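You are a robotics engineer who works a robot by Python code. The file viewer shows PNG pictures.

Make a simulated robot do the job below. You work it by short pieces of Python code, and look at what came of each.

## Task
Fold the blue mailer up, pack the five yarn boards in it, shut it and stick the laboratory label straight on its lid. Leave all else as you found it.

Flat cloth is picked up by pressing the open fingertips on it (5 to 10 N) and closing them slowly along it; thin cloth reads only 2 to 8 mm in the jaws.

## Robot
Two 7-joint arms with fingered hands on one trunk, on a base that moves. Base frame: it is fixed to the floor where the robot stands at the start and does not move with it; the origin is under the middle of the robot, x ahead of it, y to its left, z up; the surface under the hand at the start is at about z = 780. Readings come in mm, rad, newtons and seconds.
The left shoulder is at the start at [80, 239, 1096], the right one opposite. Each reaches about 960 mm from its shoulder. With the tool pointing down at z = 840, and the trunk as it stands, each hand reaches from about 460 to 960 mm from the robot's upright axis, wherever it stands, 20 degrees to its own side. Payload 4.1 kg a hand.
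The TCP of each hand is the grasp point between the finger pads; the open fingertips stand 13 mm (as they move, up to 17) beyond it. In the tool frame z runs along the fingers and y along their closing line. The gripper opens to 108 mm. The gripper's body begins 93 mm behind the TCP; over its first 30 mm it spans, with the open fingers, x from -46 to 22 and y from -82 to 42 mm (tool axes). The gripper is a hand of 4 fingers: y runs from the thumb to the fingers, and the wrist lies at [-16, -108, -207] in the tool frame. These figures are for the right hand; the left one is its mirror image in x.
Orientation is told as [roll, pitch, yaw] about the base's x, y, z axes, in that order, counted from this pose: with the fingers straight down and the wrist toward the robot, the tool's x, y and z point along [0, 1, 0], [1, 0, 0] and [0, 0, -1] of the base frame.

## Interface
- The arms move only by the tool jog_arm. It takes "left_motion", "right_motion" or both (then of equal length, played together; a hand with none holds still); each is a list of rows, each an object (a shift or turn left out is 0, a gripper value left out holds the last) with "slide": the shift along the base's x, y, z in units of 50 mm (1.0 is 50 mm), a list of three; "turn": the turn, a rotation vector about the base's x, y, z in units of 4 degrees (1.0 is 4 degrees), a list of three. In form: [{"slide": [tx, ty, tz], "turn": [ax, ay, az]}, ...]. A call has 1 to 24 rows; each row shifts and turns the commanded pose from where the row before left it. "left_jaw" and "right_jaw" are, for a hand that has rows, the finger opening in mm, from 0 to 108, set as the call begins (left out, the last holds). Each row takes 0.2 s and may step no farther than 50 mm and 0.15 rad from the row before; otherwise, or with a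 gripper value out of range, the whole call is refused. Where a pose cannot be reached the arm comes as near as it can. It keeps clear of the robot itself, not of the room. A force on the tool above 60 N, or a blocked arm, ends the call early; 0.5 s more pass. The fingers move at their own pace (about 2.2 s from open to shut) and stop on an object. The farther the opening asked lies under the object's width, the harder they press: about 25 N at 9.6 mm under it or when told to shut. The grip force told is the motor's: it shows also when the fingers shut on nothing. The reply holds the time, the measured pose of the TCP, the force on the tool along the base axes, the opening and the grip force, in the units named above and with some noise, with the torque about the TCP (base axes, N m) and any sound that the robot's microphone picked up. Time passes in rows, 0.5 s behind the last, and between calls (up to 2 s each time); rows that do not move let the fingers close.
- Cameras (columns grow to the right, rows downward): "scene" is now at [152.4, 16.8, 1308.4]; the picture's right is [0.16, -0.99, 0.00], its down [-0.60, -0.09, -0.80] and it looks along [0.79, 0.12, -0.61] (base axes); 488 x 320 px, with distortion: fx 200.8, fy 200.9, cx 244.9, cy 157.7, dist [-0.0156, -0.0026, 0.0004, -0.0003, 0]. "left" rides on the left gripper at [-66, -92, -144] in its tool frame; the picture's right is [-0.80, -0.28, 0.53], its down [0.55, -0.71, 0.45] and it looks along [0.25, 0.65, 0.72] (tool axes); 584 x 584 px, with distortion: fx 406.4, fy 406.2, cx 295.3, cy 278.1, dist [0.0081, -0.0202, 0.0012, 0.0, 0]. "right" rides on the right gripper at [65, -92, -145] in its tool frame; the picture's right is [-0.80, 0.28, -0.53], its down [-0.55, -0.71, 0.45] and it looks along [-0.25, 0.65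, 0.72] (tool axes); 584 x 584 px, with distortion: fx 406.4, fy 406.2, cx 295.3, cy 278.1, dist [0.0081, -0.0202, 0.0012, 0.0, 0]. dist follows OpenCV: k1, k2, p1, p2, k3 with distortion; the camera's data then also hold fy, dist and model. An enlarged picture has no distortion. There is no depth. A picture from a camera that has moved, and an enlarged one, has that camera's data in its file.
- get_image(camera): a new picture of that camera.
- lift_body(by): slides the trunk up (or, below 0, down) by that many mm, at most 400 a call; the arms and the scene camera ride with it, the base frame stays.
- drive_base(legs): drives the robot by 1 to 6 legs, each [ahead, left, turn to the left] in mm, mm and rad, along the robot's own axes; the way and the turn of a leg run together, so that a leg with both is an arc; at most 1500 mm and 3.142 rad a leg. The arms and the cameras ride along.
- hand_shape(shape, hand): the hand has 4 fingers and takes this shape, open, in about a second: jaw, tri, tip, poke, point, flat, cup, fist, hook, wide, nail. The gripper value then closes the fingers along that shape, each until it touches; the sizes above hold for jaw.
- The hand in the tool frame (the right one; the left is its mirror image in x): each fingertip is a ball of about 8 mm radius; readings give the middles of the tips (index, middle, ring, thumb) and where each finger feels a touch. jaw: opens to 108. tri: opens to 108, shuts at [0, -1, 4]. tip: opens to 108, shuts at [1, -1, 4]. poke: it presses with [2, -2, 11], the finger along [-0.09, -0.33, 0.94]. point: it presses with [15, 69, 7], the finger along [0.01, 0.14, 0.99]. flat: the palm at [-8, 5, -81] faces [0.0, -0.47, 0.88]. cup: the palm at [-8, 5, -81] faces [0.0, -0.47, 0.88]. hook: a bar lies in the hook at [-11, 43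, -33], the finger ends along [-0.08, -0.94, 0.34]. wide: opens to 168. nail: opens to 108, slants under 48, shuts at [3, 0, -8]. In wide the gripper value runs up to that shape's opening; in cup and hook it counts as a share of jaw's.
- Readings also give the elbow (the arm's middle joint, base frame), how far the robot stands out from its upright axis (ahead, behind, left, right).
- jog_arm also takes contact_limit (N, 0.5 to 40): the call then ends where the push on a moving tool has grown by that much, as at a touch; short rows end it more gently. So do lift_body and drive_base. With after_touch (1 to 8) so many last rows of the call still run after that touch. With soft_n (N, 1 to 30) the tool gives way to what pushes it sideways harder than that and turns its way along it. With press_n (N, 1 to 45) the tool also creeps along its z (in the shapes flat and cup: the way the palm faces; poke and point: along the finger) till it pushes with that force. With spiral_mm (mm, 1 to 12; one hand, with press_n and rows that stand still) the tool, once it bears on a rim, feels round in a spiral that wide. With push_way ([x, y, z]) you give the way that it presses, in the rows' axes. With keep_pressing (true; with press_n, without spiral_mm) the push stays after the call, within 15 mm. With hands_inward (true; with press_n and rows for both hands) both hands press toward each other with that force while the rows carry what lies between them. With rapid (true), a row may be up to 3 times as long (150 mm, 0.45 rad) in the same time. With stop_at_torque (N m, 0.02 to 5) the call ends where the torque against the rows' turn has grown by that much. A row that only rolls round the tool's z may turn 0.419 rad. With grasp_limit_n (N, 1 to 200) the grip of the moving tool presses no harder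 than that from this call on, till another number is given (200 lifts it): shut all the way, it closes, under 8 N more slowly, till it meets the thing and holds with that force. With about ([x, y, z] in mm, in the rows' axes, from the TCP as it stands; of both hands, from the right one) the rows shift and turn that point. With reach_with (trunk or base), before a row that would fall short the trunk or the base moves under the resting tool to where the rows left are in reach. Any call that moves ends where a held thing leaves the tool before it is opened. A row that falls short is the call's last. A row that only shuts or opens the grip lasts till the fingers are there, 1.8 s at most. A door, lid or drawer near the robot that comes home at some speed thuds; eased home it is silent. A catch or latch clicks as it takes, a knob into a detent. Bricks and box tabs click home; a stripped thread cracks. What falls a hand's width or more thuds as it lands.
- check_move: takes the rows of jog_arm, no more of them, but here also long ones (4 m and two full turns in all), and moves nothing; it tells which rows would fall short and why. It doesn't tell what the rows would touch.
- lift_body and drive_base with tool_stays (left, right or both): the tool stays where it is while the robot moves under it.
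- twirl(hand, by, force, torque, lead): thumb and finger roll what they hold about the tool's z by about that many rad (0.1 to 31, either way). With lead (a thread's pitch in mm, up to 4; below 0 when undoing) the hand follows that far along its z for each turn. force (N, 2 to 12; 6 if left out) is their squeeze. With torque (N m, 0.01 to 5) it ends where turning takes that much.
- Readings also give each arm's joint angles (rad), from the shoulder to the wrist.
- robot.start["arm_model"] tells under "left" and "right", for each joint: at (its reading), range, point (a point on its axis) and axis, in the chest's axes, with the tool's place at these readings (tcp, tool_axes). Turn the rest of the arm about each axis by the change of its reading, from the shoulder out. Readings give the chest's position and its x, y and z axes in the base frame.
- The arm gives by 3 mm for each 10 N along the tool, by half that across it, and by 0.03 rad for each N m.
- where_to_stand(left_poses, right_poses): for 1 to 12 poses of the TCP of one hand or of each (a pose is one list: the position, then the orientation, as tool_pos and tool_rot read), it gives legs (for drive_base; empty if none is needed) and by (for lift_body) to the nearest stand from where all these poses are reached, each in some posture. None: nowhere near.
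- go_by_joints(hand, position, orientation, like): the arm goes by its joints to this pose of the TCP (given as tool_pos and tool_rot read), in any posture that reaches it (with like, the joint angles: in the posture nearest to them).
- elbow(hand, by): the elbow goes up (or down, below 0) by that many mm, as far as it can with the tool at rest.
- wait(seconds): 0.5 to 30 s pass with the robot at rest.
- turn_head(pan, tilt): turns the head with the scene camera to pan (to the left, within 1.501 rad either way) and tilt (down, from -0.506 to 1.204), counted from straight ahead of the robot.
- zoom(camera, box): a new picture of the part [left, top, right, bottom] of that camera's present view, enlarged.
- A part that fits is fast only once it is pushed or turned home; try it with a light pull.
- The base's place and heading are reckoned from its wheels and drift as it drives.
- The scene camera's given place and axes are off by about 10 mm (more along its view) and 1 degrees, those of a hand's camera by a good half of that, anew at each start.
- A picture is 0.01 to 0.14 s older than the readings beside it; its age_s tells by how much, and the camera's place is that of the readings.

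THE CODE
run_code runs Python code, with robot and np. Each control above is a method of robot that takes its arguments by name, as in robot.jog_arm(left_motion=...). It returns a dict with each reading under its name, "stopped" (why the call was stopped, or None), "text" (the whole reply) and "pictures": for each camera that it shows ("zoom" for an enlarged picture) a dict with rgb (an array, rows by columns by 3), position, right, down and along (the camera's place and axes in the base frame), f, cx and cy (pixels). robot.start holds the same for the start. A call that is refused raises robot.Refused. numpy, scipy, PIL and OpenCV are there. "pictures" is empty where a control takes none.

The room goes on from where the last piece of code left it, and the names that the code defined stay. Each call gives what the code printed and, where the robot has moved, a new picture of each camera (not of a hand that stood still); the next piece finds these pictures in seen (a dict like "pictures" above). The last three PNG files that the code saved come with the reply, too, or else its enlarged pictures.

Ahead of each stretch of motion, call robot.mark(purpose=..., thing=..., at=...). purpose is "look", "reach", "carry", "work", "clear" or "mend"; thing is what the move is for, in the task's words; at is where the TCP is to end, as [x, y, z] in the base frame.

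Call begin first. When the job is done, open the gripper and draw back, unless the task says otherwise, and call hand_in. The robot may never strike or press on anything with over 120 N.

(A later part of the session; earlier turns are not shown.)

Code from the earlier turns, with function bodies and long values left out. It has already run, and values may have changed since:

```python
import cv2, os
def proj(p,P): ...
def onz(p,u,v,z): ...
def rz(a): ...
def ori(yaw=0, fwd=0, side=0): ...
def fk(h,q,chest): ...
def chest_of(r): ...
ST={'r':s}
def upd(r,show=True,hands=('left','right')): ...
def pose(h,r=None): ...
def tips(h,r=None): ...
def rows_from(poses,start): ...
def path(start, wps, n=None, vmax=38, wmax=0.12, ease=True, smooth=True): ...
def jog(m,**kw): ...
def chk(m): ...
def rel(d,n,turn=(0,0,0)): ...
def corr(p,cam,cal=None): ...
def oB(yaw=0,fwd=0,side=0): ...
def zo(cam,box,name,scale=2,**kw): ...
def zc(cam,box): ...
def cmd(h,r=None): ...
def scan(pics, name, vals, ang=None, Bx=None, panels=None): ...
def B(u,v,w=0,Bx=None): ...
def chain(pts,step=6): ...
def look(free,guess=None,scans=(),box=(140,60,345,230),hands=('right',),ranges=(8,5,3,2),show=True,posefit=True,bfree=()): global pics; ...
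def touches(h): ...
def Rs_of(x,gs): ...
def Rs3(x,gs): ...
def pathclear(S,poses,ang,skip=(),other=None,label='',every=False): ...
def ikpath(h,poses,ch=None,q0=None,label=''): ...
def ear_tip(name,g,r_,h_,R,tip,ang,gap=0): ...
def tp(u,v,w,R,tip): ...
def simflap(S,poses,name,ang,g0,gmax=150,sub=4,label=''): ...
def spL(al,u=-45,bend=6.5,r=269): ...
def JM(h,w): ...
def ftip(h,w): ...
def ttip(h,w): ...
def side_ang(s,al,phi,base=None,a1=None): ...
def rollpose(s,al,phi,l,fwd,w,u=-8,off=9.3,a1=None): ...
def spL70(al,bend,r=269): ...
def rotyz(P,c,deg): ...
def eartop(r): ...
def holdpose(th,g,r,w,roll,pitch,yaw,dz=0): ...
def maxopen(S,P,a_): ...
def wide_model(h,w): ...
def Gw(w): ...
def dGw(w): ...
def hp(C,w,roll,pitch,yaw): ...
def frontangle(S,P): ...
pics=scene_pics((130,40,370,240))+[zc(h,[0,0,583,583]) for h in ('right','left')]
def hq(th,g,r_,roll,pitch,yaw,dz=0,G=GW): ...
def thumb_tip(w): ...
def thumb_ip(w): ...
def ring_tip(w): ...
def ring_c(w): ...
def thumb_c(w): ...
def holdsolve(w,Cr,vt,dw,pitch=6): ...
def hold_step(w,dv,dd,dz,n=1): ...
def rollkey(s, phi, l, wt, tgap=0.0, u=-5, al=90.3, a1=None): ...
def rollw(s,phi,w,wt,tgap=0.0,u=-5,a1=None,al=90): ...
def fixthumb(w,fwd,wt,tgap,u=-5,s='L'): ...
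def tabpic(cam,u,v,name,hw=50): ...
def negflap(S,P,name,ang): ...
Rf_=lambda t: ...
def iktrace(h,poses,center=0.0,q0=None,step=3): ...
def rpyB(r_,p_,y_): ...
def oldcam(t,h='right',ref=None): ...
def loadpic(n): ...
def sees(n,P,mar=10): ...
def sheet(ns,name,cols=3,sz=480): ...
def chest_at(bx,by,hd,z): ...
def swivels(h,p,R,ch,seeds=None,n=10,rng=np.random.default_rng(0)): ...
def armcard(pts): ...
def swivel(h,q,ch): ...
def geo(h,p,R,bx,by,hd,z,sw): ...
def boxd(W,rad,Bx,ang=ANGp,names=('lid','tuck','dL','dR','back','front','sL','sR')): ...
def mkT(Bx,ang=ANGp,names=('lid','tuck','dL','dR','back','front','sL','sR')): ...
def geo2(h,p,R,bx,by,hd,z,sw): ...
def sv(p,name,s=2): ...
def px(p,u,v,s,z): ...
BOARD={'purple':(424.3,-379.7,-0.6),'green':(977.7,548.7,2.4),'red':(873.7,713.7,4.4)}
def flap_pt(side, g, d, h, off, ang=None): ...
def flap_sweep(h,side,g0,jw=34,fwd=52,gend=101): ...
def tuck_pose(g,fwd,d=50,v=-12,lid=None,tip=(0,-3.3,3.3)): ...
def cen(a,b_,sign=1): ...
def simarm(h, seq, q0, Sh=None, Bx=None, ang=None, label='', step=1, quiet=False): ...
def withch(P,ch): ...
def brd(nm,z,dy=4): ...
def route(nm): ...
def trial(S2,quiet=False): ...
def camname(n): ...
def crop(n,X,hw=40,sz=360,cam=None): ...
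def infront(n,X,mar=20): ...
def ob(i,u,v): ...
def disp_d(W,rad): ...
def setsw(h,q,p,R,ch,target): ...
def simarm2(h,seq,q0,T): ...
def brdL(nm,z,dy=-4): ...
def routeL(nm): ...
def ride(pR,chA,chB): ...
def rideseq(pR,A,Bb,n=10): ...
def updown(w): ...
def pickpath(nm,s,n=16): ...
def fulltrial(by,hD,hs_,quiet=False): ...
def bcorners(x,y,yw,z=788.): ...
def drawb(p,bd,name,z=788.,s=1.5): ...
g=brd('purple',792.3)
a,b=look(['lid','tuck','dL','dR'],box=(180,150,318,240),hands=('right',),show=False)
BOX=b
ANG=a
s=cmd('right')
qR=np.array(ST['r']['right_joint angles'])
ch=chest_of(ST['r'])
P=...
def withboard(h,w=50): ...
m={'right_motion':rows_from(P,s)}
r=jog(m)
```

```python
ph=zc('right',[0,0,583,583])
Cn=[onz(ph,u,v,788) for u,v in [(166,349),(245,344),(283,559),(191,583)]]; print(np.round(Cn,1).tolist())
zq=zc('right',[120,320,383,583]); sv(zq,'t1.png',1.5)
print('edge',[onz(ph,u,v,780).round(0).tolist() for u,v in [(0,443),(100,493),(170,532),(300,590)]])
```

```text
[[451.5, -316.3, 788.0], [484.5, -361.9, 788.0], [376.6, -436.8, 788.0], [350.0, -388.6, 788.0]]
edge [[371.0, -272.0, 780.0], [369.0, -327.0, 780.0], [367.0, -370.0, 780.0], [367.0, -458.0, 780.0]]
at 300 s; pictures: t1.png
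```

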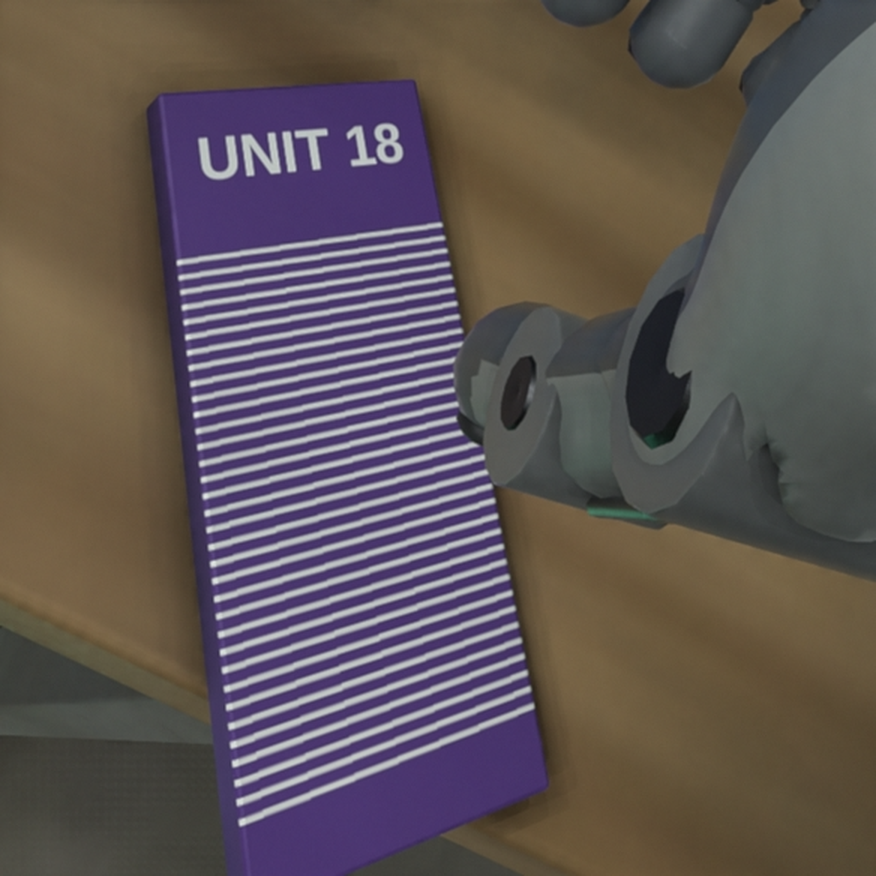

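```python
Cn=[px(zq,u,v,1.5,788) for u,v in [(162,95),(416,80),(548,786)]]; print(np.round(Cn,1).tolist())
e=(Cn[1]-Cn[2])[:2]; L=np.linalg.norm(e); e/=L; c=(Cn[1]+Cn[2])[:2]/2+27.1*np.array([-e[1],e[0]]); BOARD['purple']=(c[0],c[1],np.degrees(np.arctan2(e[1],e[0]))-90); print(BOARD['purple'],L)
def brd(nm,z,dy=0,fwd=0.3): x,y,yw=BOARD[nm]; return (np.array([x,y,z])+rz(yw)@np.array([0,dy,0.]),ori(yw,fwd))
s=cmd('right'); qR=np.array(ST['r']['right_joint angles']); ch=chest_of(ST['r'])
P=path(s,[brd('purple',825)],n=9)
for sw_ in (27.6,60,75,85):
    q,ok=setsw('right',qR,*s,ch,sw_); print(sw_,ok,fk('right',q,ch)[2][3].round(0))
    q=simarm('right',withch(P,ch),q,label=' regrip')
    P2=path(P[-1],[brd('purple',900),(B(-8,0,100),oB(0,0)),(B(-5,0,14),oB(0,0))],n=14); q=simarm('right',withch(P2,ch),q,label=' box')
    q=simarm('right',withch(path(P2[-1],updown(13)[1:],n=8),ch),q,label=' up')
print(ST['r']['right_elbow'])
```

```text
[[453.3, -318.4, 788.0], [484.9, -362.4, 788.0], [379.3, -437.2, 788.0]]
(np.float64(416.4210192626441), np.float64(-377.68472122091356), np.float64(-54.67723245543036)) 129.33632292808645
27.6 True [  87. -595.  973.]
 regrip q [ 0.02  0.04 -0.68  1.81 -0.62 -1.8   1.49] sw [  2. 464.] elb [  61. -461.  947.] {'card': (661, 8), 'box': (184, 8), 'table': (203, 8), 'hcard': (624, 8), 'hbox': (27, 0), 'hdisp': (599, 8), 'wall': (582, 0), 'marg': (21, 8), 'err': (0, 8)}
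 box q [ 0.43  0.08 -0.82  1.4  -0.13 -1.19  0.92] sw [ 21. 585.] elb [ 209. -460.  989.] {'card': (571, 13), 'box': (99, 13), 'table': (170, 13), 'hcard': (515, 13), 'hbox': (17, 13), 'hdisp': (474, 13), 'wall': (440, 13), 'marg': (3, 1), 'err': (0, 13)}
 up q [ 0.61 -0.35 -0.41  1.91 -0.39 -1.97  0.36] sw [ -7. 449.] elb [ 234. -302. 1045.] {'card': (576, 0), 'box': (108, 0), 'table': (185, 0), 'hcard': (519, 0), 'hbox': (8, 4), 'hdisp': (475, 0), 'wall': (444, 0), 'marg': (3, 6), 'err': (0, 7)}
60 True [ 196. -692. 1066.]
 regrip q [ 0.21  0.31 -0.96  1.88 -0.28 -1.98  1.85] sw [ 27. 461.] elb [ 131. -554.  970.] {'card': (661, 8), 'box': (184, 8), 'table': (204, 8), 'hcard': (624, 8), 'hbox': (27, 0), 'hdisp': (599, 8), 'wall': (582, 0), 'marg': (3, 7), 'err': (0, 8)}
 box q [ 0.42  0.07 -0.81  1.4  -0.14 -1.19  0.91] sw [ 20. 585.] elb [ 207. -458.  988.] {'card': (571, 13), 'box': (99, 13), 'table': (170, 13), 'hcard': (515, 13), 'hbox': (17, 13), 'hdisp': (474, 13), 'wall': (440, 13), 'marg': (4, 1), 'err': (0, 13)}
 up q [ 0.61 -0.35 -0.41  1.91 -0.39 -1.97  0.36] sw [ -7. 449.] elb [ 234. -303. 1045.] {'card': (576, 0), 'box': (108, 0), 'table': (184, 0), 'hcard': (519, 0), 'hbox': (8, 4), 'hdisp': (475, 0), 'wall': (444, 0), 'marg': (3, 6), 'err': (0, 7)}
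75 True [ 246. -708. 1120.]
 regrip q [ 0.67  0.59 -1.51  2.02  0.33 -1.98  2.53] sw [ 67. 458.] elb [ 277. -628. 1080.] {'card': (661, 8), 'box': (184, 8), 'table': (206, 8), 'hcard': (624, 8), 'hbox': (27, 0), 'hdisp': (599, 8), 'wall': (582, 0), 'marg': (3, 7), 'err': (0, 8)}
 box q [ 1.14  0.4  -1.91  1.52  0.34 -1.01  1.97] sw [ 99. 582.] elb [ 391. -521. 1183.] {'card': (571, 13), 'box': (99, 13), 'table': (175, 13), 'hcard': (515, 13), 'hbox': (17, 13), 'hdisp': (474, 13), 'wall': (440, 13), 'marg': (3, 1), 'err': (0, 13)}
 up q [ 1.61  0.67 -1.64  2.17  0.85 -1.38  1.92] sw [103. 440.] elb [ 417. -559. 1396.] {'card': (576, 0), 'box': (108, 0), 'table': (201, 0), 'hcard': (519, 0), 'hbox': (8, 4), 'hdisp': (475, 0), 'wall': (444, 0), 'marg': (34, 7), 'err': (0, 7)}
85 True [ 281. -708. 1160.]
 regrip q [ 0.68  0.59 -1.51  2.02  0.33 -1.98  2.53] sw [ 68. 458.] elb [ 278. -628. 1080.] {'card': (661, 8), 'box': (184, 8), 'table': (206, 8), 'hcard': (624, 8), 'hbox': (27, 0), 'hdisp': (599, 8), 'wall': (582, 0), 'marg': (3, 7), 'err': (0, 8)}
 box q [ 1.14  0.4  -1.91  1.52  0.34 -1.01  1.97] sw [ 99. 582.] elb [ 391. -521. 1183.] {'card': (571, 13), 'box': (99, 13), 'table': (175, 13), 'hcard': (515, 13), 'hbox': (17, 13), 'hdisp': (474, 13), 'wall': (440, 13), 'marg': (3, 1), 'err': (0, 13)}
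 up q [ 1.61  0.67 -1.64  2.17  0.85 -1.38  1.92] sw [103. 440.] elb [ 417. -559. 1396.] {'card': (576, 0), 'box': (108, 0), 'table': (201, 0), 'hcard': (519, 0), 'hbox': (8, 4), 'hdisp': (475, 0), 'wall': (444, 0), 'marg': (34, 7), 'err': (0, 7)}
[89.0, -594.9, 973.5]
at 300 s; pictures: none, as the robot has not moved
```

```python
robot.mark(purpose='mend',thing='purple yarn board',at=brd('purple',792)[0].tolist())
r=upd(robot.hand_shape(shape='tri',hand='right'),hands=('right',)); print(r['right_fingertips'])
s=cmd('right'); P=path(s,[brd('purple',826),brd('purple',812)],n=10)
m={'right_motion':rows_from(P,s)}; rr=chk(m)
assert 'fall short' not in rr['text']
r=jog(m,right_jaw=68); print(r['right_fingertips'],r['right_joint angles'])
ph=zc('right',[0,0,583,583]); drawb(ph,BOARD['purple'],'t1.png')
```

```text
t 300.6 stopped: None
  right pos [433.7, -362.7, 885.0] rpy [-0.1 -0.8  0.2] F [0.4, 0.5, 1.0] T [0.0, -0.03, 0.02] w 105.2 g 0.0
[[9.1, 55.4, 5.3], [-9.0, 61.4, 4.4], [-27.0, -8.8, -55.0], [-7.4, -60.4, 1.7]]
every row is in reach
right fingertips at the last pose, as now bent (base frame): [[455.0, -419.0, 809.0], [443.0, -432.0, 809.0], [388.0, -386.0, 868.0], [375.0, -332.0, 811.0]]
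t 303.1 stopped: None
  left pos [505.2, 170.3, 1217.8] rpy [  0.  -39.9 -35. ] F [-0.7, -0.9, -0.5] T [-0.01, 0.0, -0.02] w 34.0 g 0.0
  right pos [416.5, -379.2, 813.1] rpy [  0.1  -0.4 -54.7] F [0.1, 0.5, 0.5] T [0.02, 0.0, -0.01] w 68.9 g 0.1
  > right joints allow a turn about the tool's z of: [0.524, -6.283]
[[9.4, 42.3, 4.2], [-9.0, 42.2, 4.5], [-27.1, -6.7, -60.3], [-3.7, -42.1, 2.4]] [0.005, 0.052, -0.684, 1.798, -0.621, -1.773, 1.515]
at 303 s; pictures: scene, right, t1.png
```

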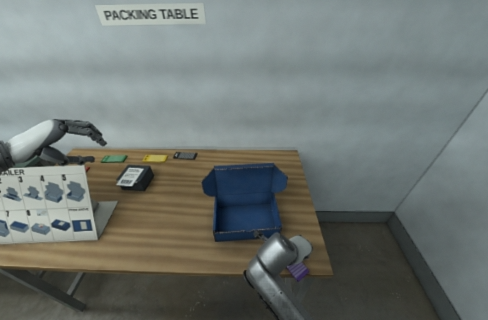

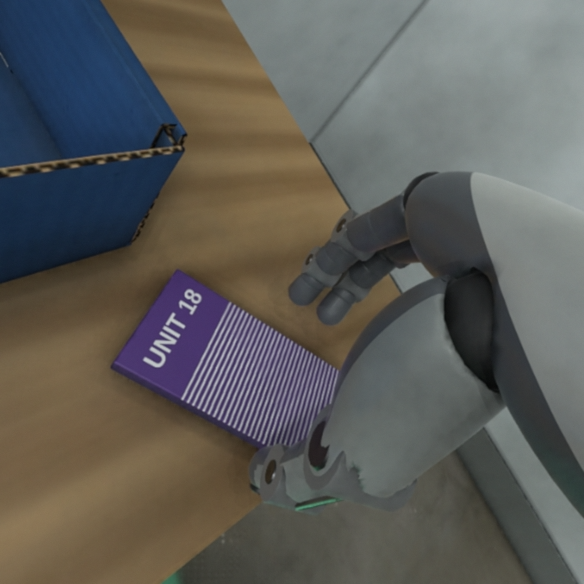

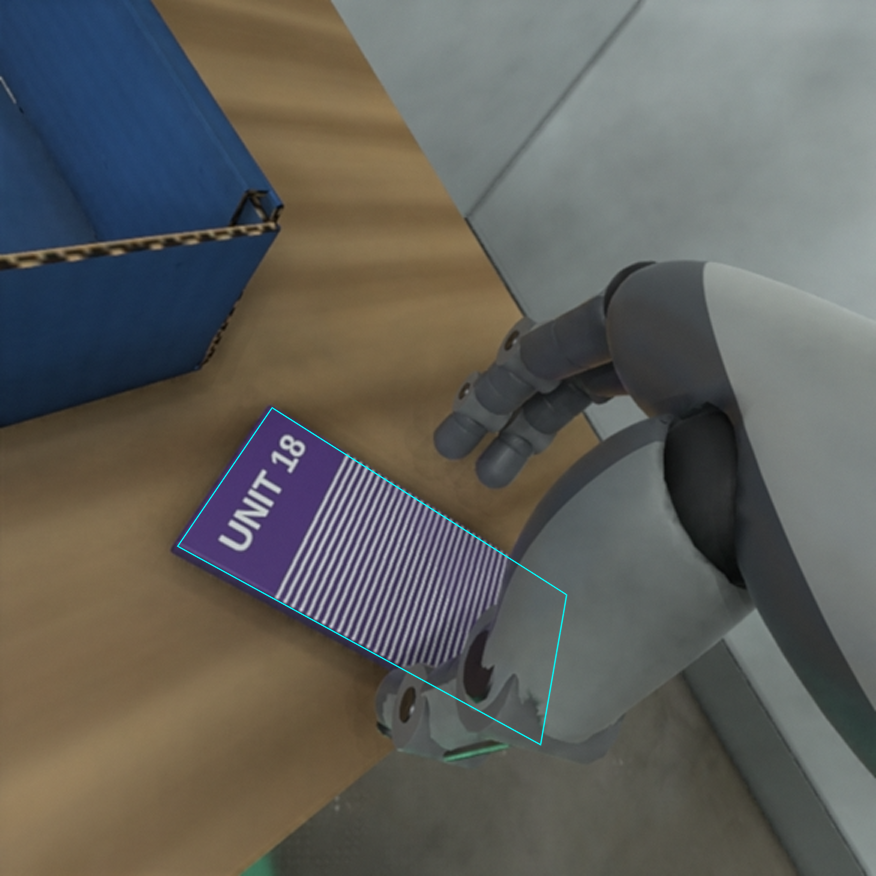

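```python
s=cmd('right'); g=brd('purple',790.8)
P=path(s,[g],n=4)
r=jog({'right_motion':rows_from(P,s)}); print(tips('right').round(1).tolist())
r=jog({'right_motion':rel([0,0,0],3)},right_jaw=40,grasp_limit_n=9)
print(tips('right').round(1).tolist(), r['right_fingertips'])
```

```text
t 304.0 stopped: None
  left pos [505.0, 170.6, 1217.9] rpy [  0.1 -39.9 -34.8] F [0.2, -0.5, -0.1] T [-0.03, -0.01, 0.02] w 34.0 g 0.0
  right pos [414.1, -375.1, 792.4] rpy [  0.1  -0.5 -54.7] F [0.5, -0.6, 4.3] T [-0.06, 0.03, -0.01] w 68.5 g 0.0
  > right_touch: [-, [-13.7, 40.7, 12.5], -, [-0.8, -47.6, 11.6]]
  > right joints allow a turn about the tool's z of: [0.524, -6.283]
[[446.3, -404.2, 788.6], [430.3, -415.2, 788.3], [387.7, -385.0, 852.6], [386.7, -342.9, 789.7]]
t 305.1 stopped: None
  left pos [505.1, 170.7, 1217.7] rpy [  0.1 -39.9 -34.8] F [0.3, -0.2, -0.7] T [0.0, 0.02, 0.0] w 34.0 g 0.1
  right pos [415.3, -375.6, 792.3] rpy [  0.1  -0.1 -54.7] F [-1.1, 0.5, 4.6] T [0.18, 0.1, 0.02] w 51.2 g 9.0
  > left_mean force: [0.19, 0.34, 0.05]
  > right_mean force: [-0.7, 0.12, 4.51]
  > right_touch: [[9.4, 25.2, 5.5], [-9.0, 24.7, 3.4], -, [-1.8, -34.4, 6.9]]
  > right joints allow a turn about the tool's z of: [0.524, -6.283]
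[[440.3, -395.7, 787.8], [425.9, -406.5, 788.2], [389.3, -385.5, 854.6], [392.0, -347.6, 790.0]] [[8.8, 30.8, 4.5], [-9.2, 31.3, 4.1], [-26.9, -6.9, -62.3], [-2.9, -36.3, 2.3]]
at 305 s; pictures: scene, right
```

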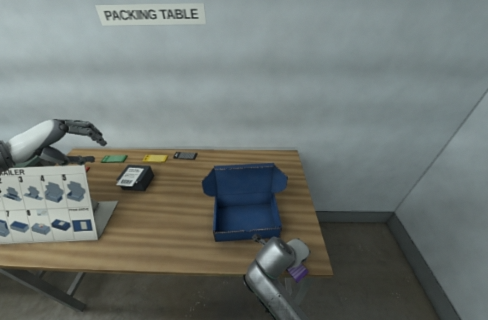

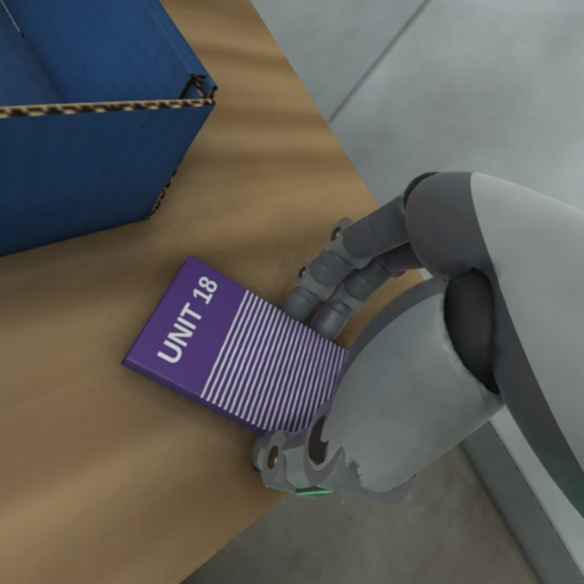

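```python
robot.mark(purpose='carry',thing='purple yarn board',at=B(-3,0,13).tolist())
r=jog({'right_motion':rel([0,0,3],1)+rel([0,0,5],1)+rel([1,0,8],1)}); print(r['right_fingertips'])
r=upd(robot.wait(seconds=0.5),hands=('right',)); print(r['right_fingertips'])
```

```text
t 306.2 stopped: None
  left pos [505.3, 170.8, 1217.7] rpy [  0.1 -39.9 -34.9] F [-0.3, 0.3, -0.2] T [0.01, -0.02, 0.01] w 34.0 g 0.0
  right pos [415.8, -376.2, 807.8] rpy [  0.1  -0.3 -54.7] F [-0.4, -0.5, -0.4] T [0.01, -0.05, -0.02] w 49.3 g 9.3
  > right_touch: [[9.1, 25.3, 4.1], [-9.5, 26.1, 3.7], -, [-2.8, -28.9, 4.4]]
  > right joints allow a turn about the tool's z of: [0.349, -6.283]
[[8.8, 30.8, 4.5], [-9.6, 31.0, 3.5], [-27.2, -4.6, -70.8], [-2.9, -36.3, 2.3]]
t 306.7 stopped: None
  right pos [415.9, -376.7, 807.9] rpy [  0.1  -0.3 -54.7] F [0.0, 0.1, -0.1] T [-0.03, -0.01, 0.02] w 49.4 g 8.8
  > left_mean force: [0.07, -0.12, -0.1]
  > right_mean force: [-0.16, -0.05, -0.39]
  > right_touch: [[8.4, 25.6, 3.9], [-9.5, 26.2, 4.1], -, [-3.1, -28.8, 4.4]]
[[8.8, 30.8, 4.5], [-9.6, 31.0, 3.5], [-26.6, -4.2, -71.5], [-2.9, -36.3, 2.3]]
at 307 s; pictures: scene, right
```

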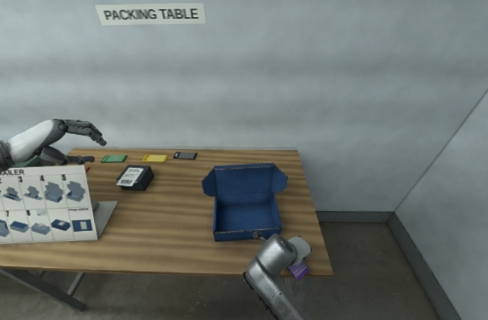

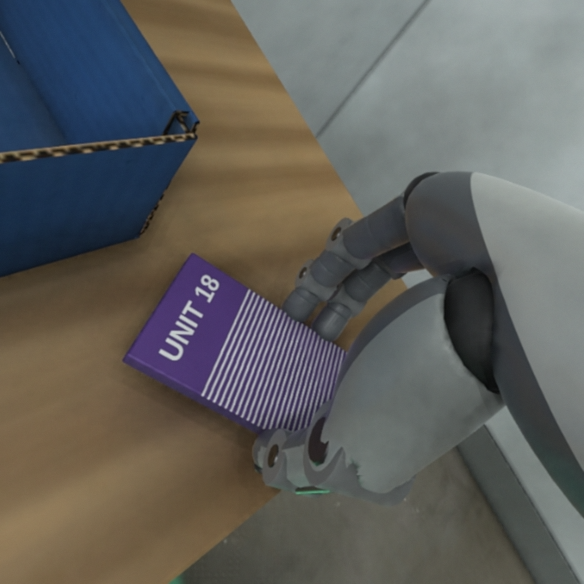

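```python
def TRI(h,w):
    S=dict(JM(h,w)); S['ring']=np.array(chain([((-30,30,-84),10),((-28,30,-42),10),((-28,4,-42),9),((-27,-5,-66),7.5)]))*[1 if h=='right' else -1,1,1,1]; return S
def withboard(h,w=50):
    S=TRI(h,w); S['board']=np.array([[x,y,8,5] for x in np.linspace(-60,60,7) for y in (-24,0,22)],float); return S
s=cmd('right'); qR=np.array(ST['r']['right_joint angles']); ch=chest_of(ST['r'])
P=path(s,[(np.array([425,-372,850.]),ori(-32,0.3)),(np.array([455,-335,895.]),ori(-10,0.3)),(B(-35,-30,118),oB(0,0.3)),(B(-6,0,90),oB(0,0.3)),(B(-4,0,30),oB(0,0.3))],n=19)+[(B(-4,0,19),oB(0,0.3)),(B(-4,0,13),oB(0,0.3))]
res=pathclear(withboard('right'),P,ANG,skip=('floor',),label='carry'); simarm('right',withch(P,ch),qR,label='arm')
m={'right_motion':rows_from(P,s)}; rr=chk(m)
assert 'fall short' not in rr['text'] and min(c[0][0] for c in res[:-2])>10
r=jog(m); touches('right'); print(r['right_joint angles'],swivel('right',np.array(r['right_joint angles']),chest_of(r)))
```

```text
carry [(0, 19.5, 'board', 'table'), (1, 21.4, 'board', 'front'), (2, 20.3, 'board', 'front'), (3, 19.4, 'board', 'front'), (4, 18.4, 'board', 'front'), (5, 16.8, 'board', 'front'), (6, 15.1, 'board', 'front'), (7, 18.8, 'board', 'front'), (8, 23.5, 'board', 'front'), (9, 24.9, 'board', 'front'), (10, 26.5, 'board', 'front'), (11, 27.1, 'board', 'rR'), (12, 28.1, 'board', 'rR'), (13, 33.8, 'thumb', 'front'), (14, 38.3, 'thumb', 'front'), (15, 33.0, 'middle', 'lid'), (16, 27.7, 'thumb', 'front'), (17, 25.1, 'thumb', 'front'), (18, 19.2, 'board', 'table'), (19, 8.2, 'board', 'table'), (20, 2.2, 'board', 'table')]
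arm q [ 0.44  0.1  -0.86  1.41 -0.12 -1.19  0.95] sw [ 23. 584.] elb [ 214. -467.  990.] {'card': (571, 20), 'box': (98, 20), 'table': (170, 20), 'hcard': (515, 20), 'hbox': (18, 20), 'hdisp': (474, 20), 'wall': (439, 20), 'marg': (25, 0), 'err': (0, 20)}
every row is in reach
right fingertips at the last pose, as now bent (base frame): [[603.0, -204.0, 790.0], [605.0, -223.0, 790.0], [571.0, -243.0, 865.0], [537.0, -222.0, 791.0]]
t 311.4 stopped: None
  left pos [505.1, 170.7, 1217.7] rpy [  0.1 -39.9 -34.9] F [-0.6, 0.0, -0.1] T [0.01, 0.01, 0.01] w 34.0 g 0.1
  right pos [573.5, -216.0, 795.7] rpy [-0.1 -0.2  4.5] F [0.4, 0.0, 4.2] T [0.01, 0.01, -0.06] w 49.4 g 9.2
  > right_touch: [[10.4, 27.5, 6.9], [-9.6, 25.1, 3.8], -, [-3.2, -30.0, 4.5]]
  > right joints allow a turn about the tool's z of: [1.047, -2.269]
  touches(box) right [[24.5, 11.0, 6.6], [22.1, -9.0, 9.7], None, [-33.0, -2.5, 8.8]]
[0.517, 0.197, -1.005, 1.442, -0.038, -1.203, 1.11] (np.float64(34.865345133923334), np.float64(580.1963758220014), np.float64(214.0805123382193))
at 311 s; pictures: scene, right
```

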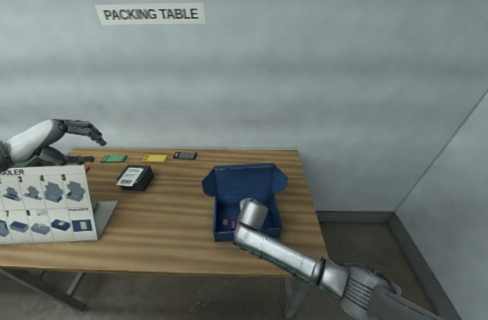

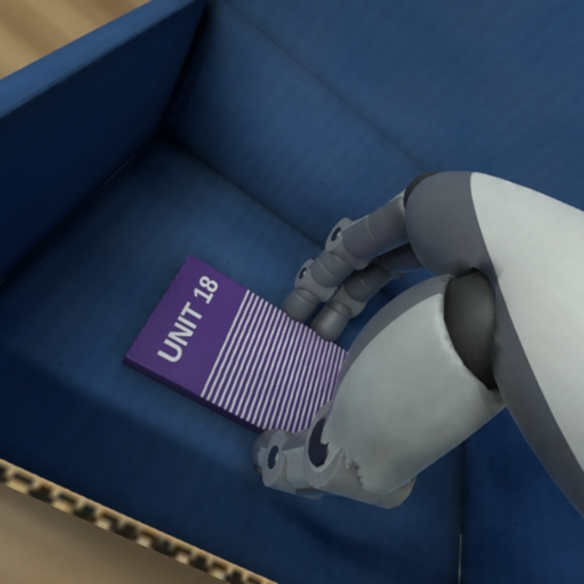

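```python
TOP=(B(-58,20,325),oB(0,0))
robot.mark(purpose='clear',thing='purple yarn board',at=TOP[0].tolist())
s=cmd('right'); p_,R_=pose('right')
P=[(p_+[0,0,0.5],R_),(p_+[0,0,2],R_)]+path((p_+[0,0,2],R_),[(B(-8,0,60),oB(0,0)),(B(-22,2,118),oB(0,0))],n=4)
r=jog({'right_motion':rows_from(P,s)},right_jaw=66)
qR=np.array(r['right_joint angles']); ch=chest_of(r); s=cmd('right')
q,ok=setsw('right',qR,*s,ch,74); dz=fk('right',q,ch)[2][3][2]-fk('right',qR,ch)[2][3][2]; print(ok,dz,swivel('right',qR,ch))
r=upd(robot.elbow(hand='right',by=float(round(dz))),hands=('right',)); qR=np.array(r['right_joint angles']); ch=chest_of(r); print(qR,swivel('right',qR,ch))
s=cmd('right'); P=path(s,[TOP],n=6)
pathclear(TRI('right',66),P,ANG,label='up'); simarm('right',withch(P,ch),qR,label='up')
```

```text
t 313.3 stopped: None
  left pos [505.5, 170.5, 1217.7] rpy [  0.1 -39.9 -34.9] F [0.4, 0.1, -0.5] T [-0.02, 0.01, -0.02] w 34.0 g 0.0
  right pos [552.5, -216.8, 900.1] rpy [-0.1 -0.1  4.5] F [0.5, 0.7, -0.4] T [-0.02, 0.02, 0.01] w 65.6 g 0.1
  > right joints allow a turn about the tool's z of: [1.047, -4.189]
True 124.73084604633686 (np.float64(33.78102133502261), np.float64(510.8617804754523), np.float64(254.23842521342846))
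t 314.5 stopped: None
  right pos [552.7, -217.9, 900.1] rpy [-0.1 -0.2  4.4] F [-0.6, 0.8, -0.2] T [-0.01, -0.03, -0.01] w 65.6 g 0.0
[ 0.93  0.49 -1.43  1.83  0.3  -1.39  1.58] (np.float64(71.45434565055001), np.float64(507.7708287302524), np.float64(257.0164845693308))
up [(0, 36.4, 'palm', 'tuck'), (1, 24.7, 'middle', 'tuck'), (2, 13.3, 'middle', 'tuck'), (3, 29.4, 'middle', 'tuck'), (4, 51.9, 'index', 'tuck'), (5, 64.3, 'middle', 'tuck')]
up q [ 1.17  0.53 -1.18  2.17  0.66 -1.79  1.59] sw [ 71. 431.] elb [ 405. -557. 1230.] {'card': (593, 0), 'box': (141, 0), 'table': (303, 0), 'hcard': (535, 0), 'hbox': (13, 2), 'hdisp': (486, 0), 'wall': (463, 0), 'marg': (21, 5), 'err': (0, 5)}
at 315 s; pictures: scene, right
```

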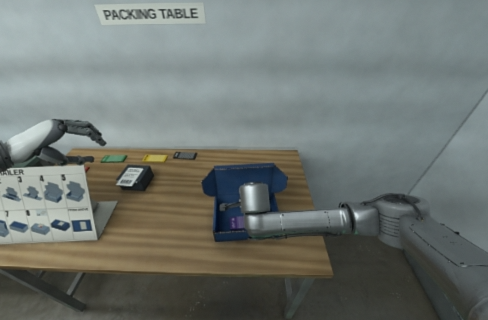

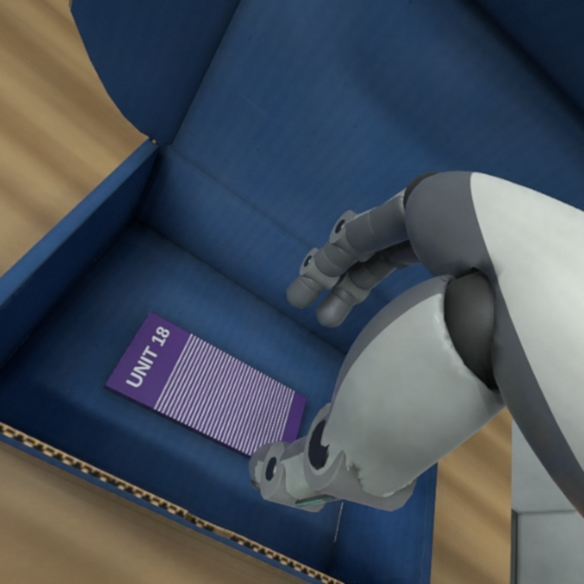

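```python
def base(r=None): x,y,h=(r or ST['r'])['robot x, y, heading']; return np.array([x,y,np.degrees(h)])
def leg_to(x,y,hd):
    b0=base(); th=np.radians(hd-b0[2]); d=(rz(-b0[2])@np.array([x-b0[0],y-b0[1],0.]))[:2]
    V=np.eye(2) if abs(th)<1e-4 else np.array([[np.sin(th)/th,-(1-np.cos(th))/th],[(1-np.cos(th))/th,np.sin(th)/th]])
    a_=np.linalg.solve(V,d); return [float(a_[0]),float(a_[1]),float(th)]
TOP=(B(-60,20,328),oB(0,0))
robot.mark(purpose='reach',thing='black yarn board',at=brd('black',792)[0].tolist())
s=cmd('right'); P=path(s,[(B(-44,8,180),oB(0,0)),TOP],n=6)
pathclear(TRI('right',66),P,ANG,label='up')
r=jog({'right_motion':rows_from(P,s)})
upd(robot.turn_head(pan=-0.5,tilt=0.8),show=False)
lg=leg_to(160,350,20); print(lg)
r=upd(robot.drive_base(legs=[lg])); print(base(),r['chest position'],r['right_joint angles'])
```

```text
up [(0, 41.0, 'palm', 'tuck'), (1, 33.9, 'middle', 'tuck'), (2, 23.0, 'middle', 'tuck'), (3, 37.2, 'middle', 'tuck'), (4, 56.9, 'middle', 'tuck'), (5, 67.7, 'middle', 'tuck')]
t 316.3 stopped: None
  left pos [505.5, 170.4, 1217.7] rpy [  0.1 -39.9 -34.9] F [0.5, 0.4, 0.0] T [0.0, 0.02, -0.05] w 34.0 g 0.0
  right pos [515.4, -198.7, 1111.3] rpy [0.1 0.2 4.9] F [0.0, -0.7, 0.2] T [0.01, 0.01, -0.03] w 65.7 g 0.0
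  > right joints allow a turn about the tool's z of: [1.222, -4.538]
[295.88713198295306, 537.3046250153068, 0.35406585039886596]
t 321.6 stopped: None
  left pos [537.9, 922.8, 1218.6] rpy [  0.  -39.8 -15.6] F [0.2, 1.2, 0.2] T [0.0, 0.01, 0.01] w 34.0 g 0.1
  right pos [670.7, 580.3, 1111.3] rpy [ 0.1  0.4 24.2] F [-0.3, 0.6, 0.6] T [-0.03, 0.01, 0.03] w 65.7 g 0.1
[152.2  365.3   19.02] [158.5, 372.2, 1330.2] [1.173, 0.522, -1.161, 2.185, 0.674, -1.81, 1.592]
at 322 s; pictures: scene, right, left
```

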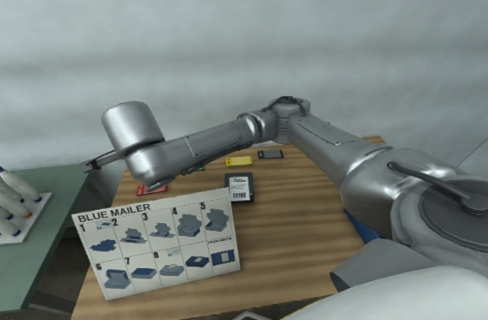

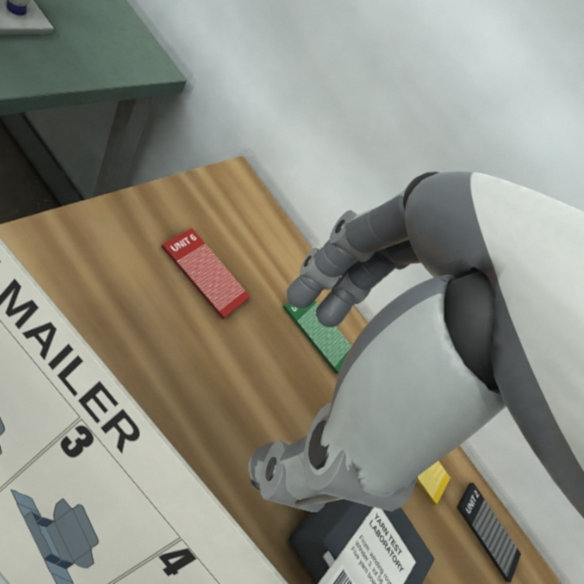

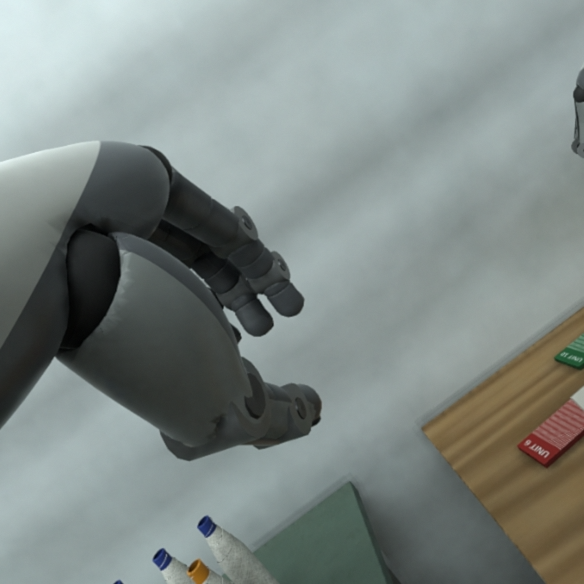

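```python
from scipy.optimize import minimize
from scipy.ndimage import map_coordinates, gaussian_filter
def bsil(bd,C,z0=780.,n=14):
    x,y,yw=bd; Rm=rz(yw); pts=[];nr=[]
    for nrm,half,ln in (((1,0),27.1,64.6),((-1,0),27.1,64.6),((0,1),64.6,27.1),((0,-1),64.6,27.1)):
        N=Rm@np.array([*nrm,0.]); Tn=np.array([-N[1],N[0],0]); c=np.array([x,y,z0])+N*half
        z=0 if (C-c)@N>0 else 8
        for t in np.linspace(-ln+3,ln-3,n if ln>30 else n//2+2): pts.append(c+Tn*t+[0,0,z]); nr.append(N)
    return np.array(pts),np.array(nr)
def bfit(p,bd,rng=16,z0=780.,yr=3,show=None):
    im=np.asarray(p['rgb']).astype(np.float32); lab_=cv2.cvtColor(im/255,cv2.COLOR_RGB2Lab); C=np.array(p['position']); H,W=im.shape[:2]
    def score(v,L,e):
        P,N=bsil(v,C,z0); a_=proj(p,P+N*e); b_=proj(p,P-N*e); ok=(a_[:,0]>1)&(a_[:,0]<W-2)&(a_[:,1]>1)&(a_[:,1]<H-2)
        A=np.array([map_coordinates(L[...,k],[a_[:,1],a_[:,0]],order=1,mode='nearest') for k in range(3)]).T; Bv=np.array([map_coordinates(L[...,k],[b_[:,1],b_[:,0]],order=1,mode='nearest') for k in range(3)]).T
        wood=(A[:,2]>6)&(A[:,2]<38)&(A[:,1]>-4)&(A[:,1]<16)
        return -(np.minimum(np.linalg.norm((A-Bv)*[0.6,1,1],axis=1),30)*ok*wood).sum()/len(P)
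    L1=gaussian_filter(lab_,(1.5,1.5,0)); L2=gaussian_filter(lab_,(0.8,0.8,0))
    best=min(((score((bd[0]+dx,bd[1]+dy,bd[2]+dw),L1,2.5),dx,dy,dw) for dx in np.arange(-rng,rng+1,2.5) for dy in np.arange(-rng,rng+1,2.5) for dw in (-yr/1.5,0,yr/1.5)))
    v=np.array(bd)+best[1:]
    for L,e in ((L1,1.5),(L2,0.8)): v=minimize(score,v,args=(L,e),method='Nelder-Mead',options=dict(initial_simplex=v+np.vstack([np.zeros(3),np.diag([1.2,1.2,0.8])]),xatol=0.05,fatol=0.005)).x
    if show: drawb(p,v,show,z=z0+8)
    return tuple(np.round(v,1).tolist()),round(-score(v,L2,0.8),1)
def zat(cam,X,hw):
    p=corr(robot.get_image(camera=cam)['pictures'][cam],cam); u,v=proj(p,X)[0]; W,H=(488,320) if cam=='scene' else (584,584); hh=hw*H/W
    u=np.clip(u,hw,W-1-hw); v=np.clip(v,hh,H-1-hh); return zc(cam,[u-hw,v-hh,u+hw,v+hh])
for nm,cam,f in (('black','scene','t1.png'),('yellow','scene',None),('red','right','t2.png'),('black','right','t3.png')):
    z_=zat(cam,[*BOARD[nm][:2],785],41 if cam=='scene' else 90); print(nm,cam,np.round(BOARD[nm],1),bfit(z_,BOARD[nm],rng=22,show=f))
```

```text
black scene [1007.6  140.1   -4.7] ((1007.6, 136.9, -5.5), np.float64(7.7))
yellow scene [981.6 309.4  -2.2] ((982.7, 305.5, -2.4), np.float64(14.1))
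red right [873.7 713.7   4.4] ((877.8, 710.3, 3.9), np.float64(19.2))
black right [1007.6  140.1   -4.7] ((1007.5, 137.0, -5.2), np.float64(12.9))
at 322 s; pictures: t1.png, t2.png, t3.png
```

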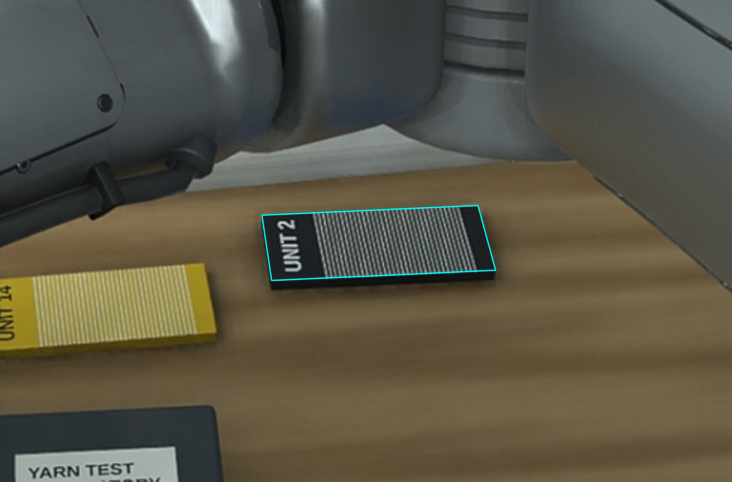

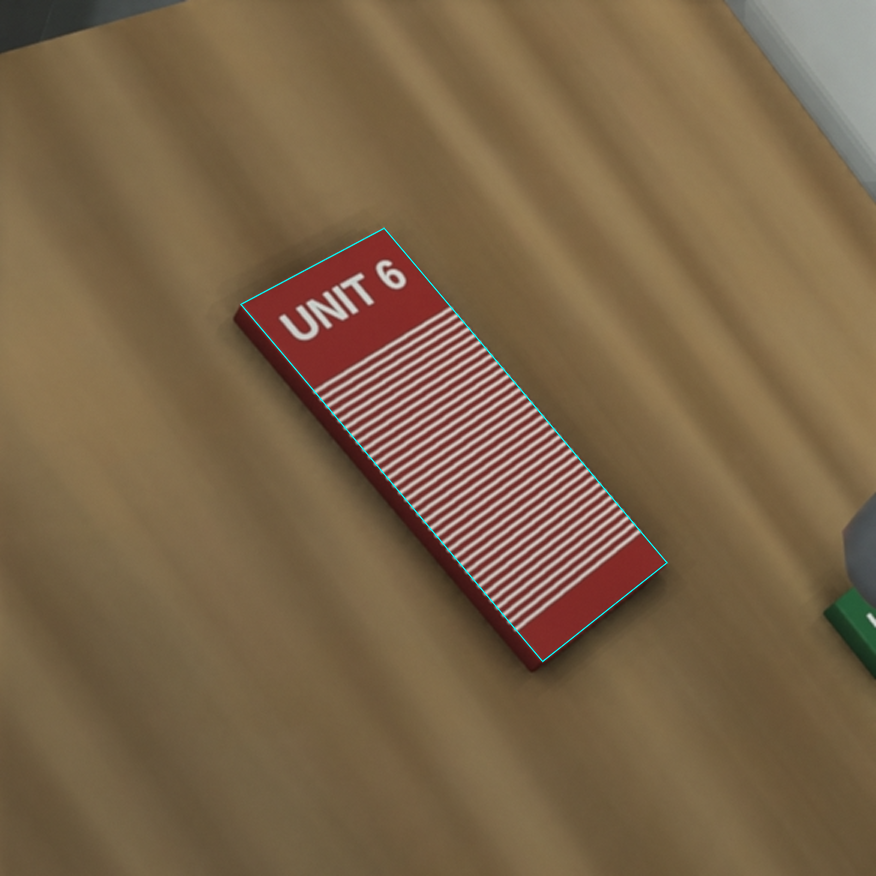

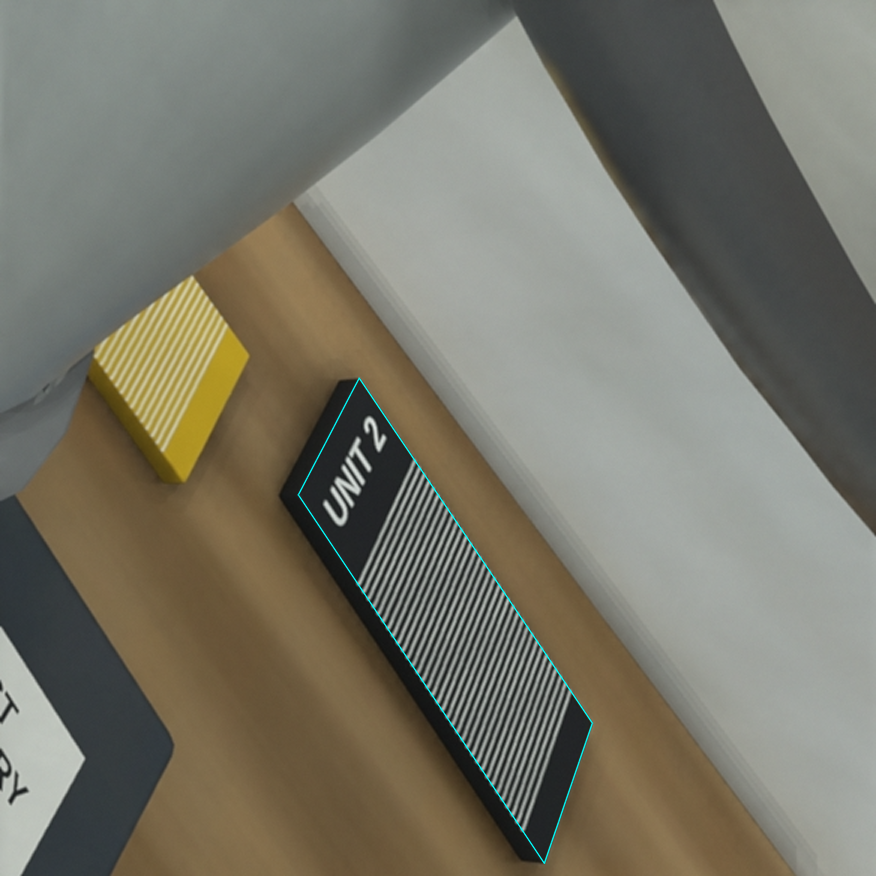

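```python
BOARD['black']=(1007.5,137.0,-5.3); BOARD['yellow']=(982.7,305.5,-2.4); BOARD['red']=(877.8,710.3,3.9); BOARD['green']=(980.5,545.3,2.0)
BOX=dict(BOX,c=BOX['c']+[-2,-2])
def go(P,label='',S=None,need=8,h='right',run=True,skip0=0,**kw):
    s=cmd(h); q0=np.array(ST['r'][h+'_joint angles']); ch=chest_of(ST['r'])
    simarm(h,withch(P,ch),q0,label=label,Sh=S or TRI(h,66),ang=ANG)
    m={h+'_motion':rows_from(P,s)}; t=robot.check_move(**m)['text']
    if 'fall short' in t: print(t[:500]); raise SystemExit('not in reach')
    if not run: return m
    r=upd(robot.jog_arm(**m,**kw),hands=(h,)); print('  q',r[h+'_joint angles'],np.round(swivel(h,np.array(r[h+'_joint angles']),chest_of(r))[:2]),'elbow',r[h+'_elbow']); return r
s=cmd('right'); g=brd('black',822)
P=path(s,[(np.array([800,400,1075.]),ori(12,0)),(g[0]+[-28,12,80],g[1]),(g[0]+[-2,0,0],g[1])],n=18,vmax=45)
go(P,'black',run=False)
```

```text
black q [ 0.67  0.89 -1.07  1.13  0.55 -0.71  1.21] sw [ 82. 660.] elb [ 605.    3. 1153.] {'card': (176, 0), 'box': (87, 16), 'table': (200, 17), 'hcard': (53, 0), 'hbox': (281, 16), 'hdisp': (122, 17), 'wall': (8, 17), 'marg': (22, 0), 'err': (0, 17)}
at 322 s; pictures: scene
```

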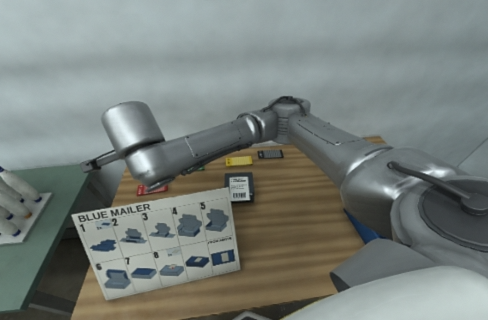

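```python
r=go(P,'black')
ph=zc('right',[0,0,583,583]); print(bfit(ph,BOARD['black'],rng=8,show='t1.png'), tips('right').round(1).tolist())
```

```text
black q [ 0.67  0.89 -1.07  1.13  0.55 -0.71  1.21] sw [ 82. 660.] elb [ 605.    3. 1153.] {'card': (176, 0), 'box': (87, 16), 'table': (200, 17), 'hcard': (53, 0), 'hbox': (281, 16), 'hdisp': (122, 17), 'wall': (8, 17), 'marg': (22, 0), 'err': (0, 17)}
t 326.1 stopped: None
  right pos [1006.9, 135.2, 821.3] rpy [-0.3 -0.3 -5.4] F [0.2, -0.7, 0.3] T [0.04, -0.01, 0.04] w 65.7 g 0.0
  > right joints allow a turn about the tool's z of: [1.222, -0.524]
  q [0.661, 0.895, -1.051, 1.14, 0.536, -0.728, 1.215] [ 81. 657.] elbow [600.6, -1.9, 1151.1]
((1008.4, 135.8, -5.4), np.float64(8.0)) [[1047.8, 141.4, 818.4], [1047.2, 121.4, 817.6], [996.9, 109.3, 881.0], [965.5, 135.0, 818.0]]
at 326 s; pictures: scene, right, t1.png
```

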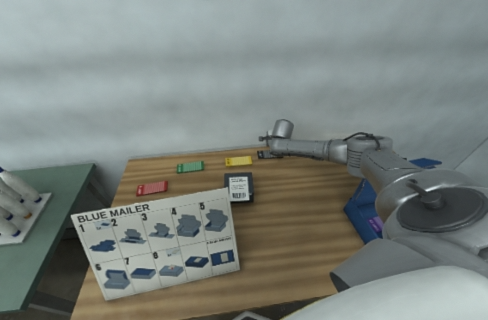

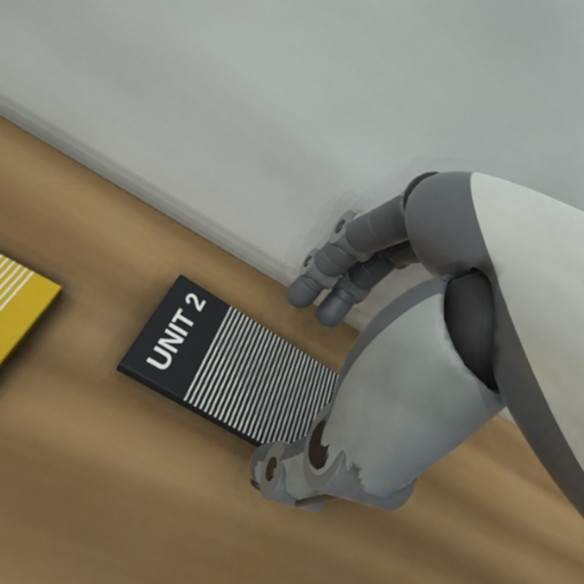

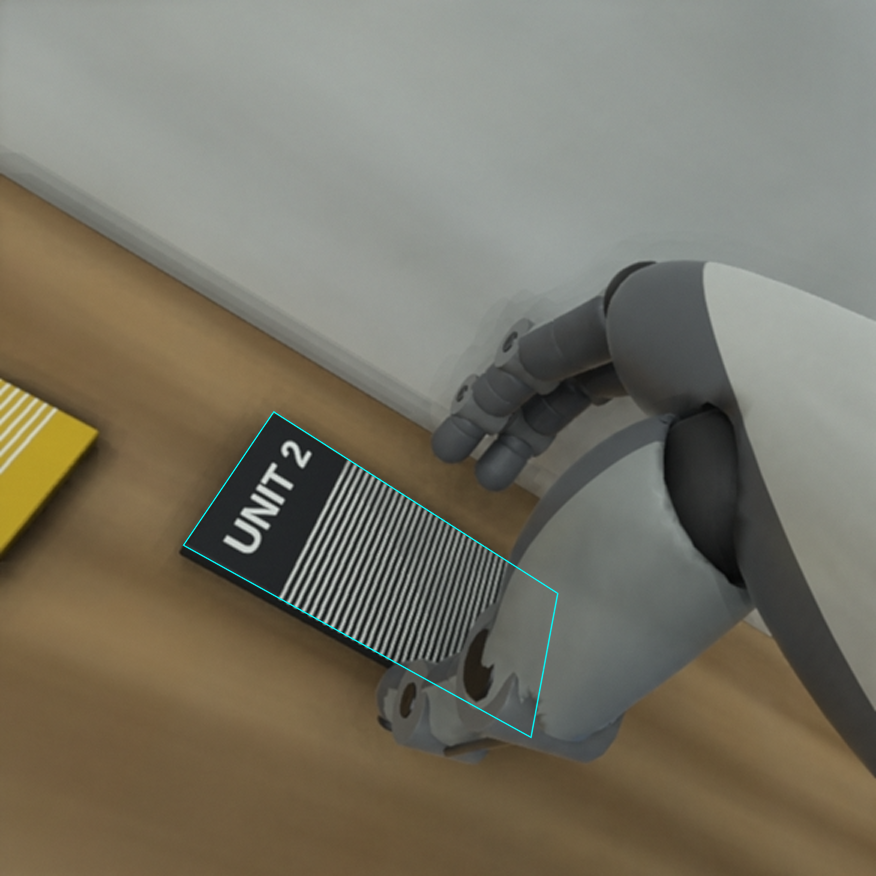

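```python
BOARD['black']=(1008.2,136.0,-5.4)
def grip(nm):
    s=cmd('right'); g=brd(nm,790.8,fwd=0.5); P=path(s,[g],n=5)
    r=upd(robot.jog_arm(right_motion=rows_from(P,s)),hands=('right',))
    if r['right_ft_force'][2]<2.5:
        r=upd(robot.jog_arm(right_motion=rel([0,0,-1.2],1)),hands=('right',))
    assert r['right_tool_pos'][2]<795
    r=upd(robot.jog_arm(right_motion=rel([0,0,0],3),right_jaw=40,grasp_limit_n=9),hands=('right',))
    print(tips('right').round(1).tolist(), r['right_fingertips'])
grip('black')
```

```text
t 327.3 stopped: None
  right pos [1006.0, 135.8, 793.0] rpy [ 0.1 -0.3 -5.4] F [-0.1, -0.5, 2.3] T [0.01, 0.02, 0.01] w 65.7 g 0.0
  > right_touch: [-, [-13.7, 40.3, 13.1], -, [-1.5, -45.4, 12.0]]
  > right joints allow a turn about the tool's z of: [1.047, -0.349]
t 328.0 stopped: None
  right pos [1005.9, 136.5, 792.0] rpy [ 0.2 -0.3 -5.3] F [-0.3, -0.1, 4.7] T [-0.02, 0.06, 0.01] w 65.9 g 0.2
  > right_touch: [-, [-14.5, 40.7, 13.3], -, [-1.6, -47.7, 11.6]]
  > right joints allow a turn about the tool's z of: [1.047, -0.349]
t 329.1 stopped: None
  right pos [1005.4, 136.8, 792.0] rpy [ 0.2 -0.2 -5.3] F [-1.0, -0.6, 4.1] T [0.0, 0.12, 0.02] w 50.6 g 9.4
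  > left_mean force: [0.19, -0.05, -0.13]
  > right_mean force: [-0.95, -0.61, 4.6]
  > right_touch: [[9.8, 25.7, 5.9], [-10.9, 25.3, 5.6], -, [-2.9, -32.9, 5.7]]
  > right joints allow a turn about the tool's z of: [1.047, -0.349]
[[1036.3, 143.2, 788.2], [1035.4, 124.3, 787.3], [995.6, 110.9, 855.2], [967.7, 135.7, 789.4]] [[9.2, 30.2, 3.9], [-9.7, 31.0, 4.8], [-26.5, -7.1, -63.3], [-4.6, -37.4, 2.4]]
at 329 s; pictures: scene, right
```

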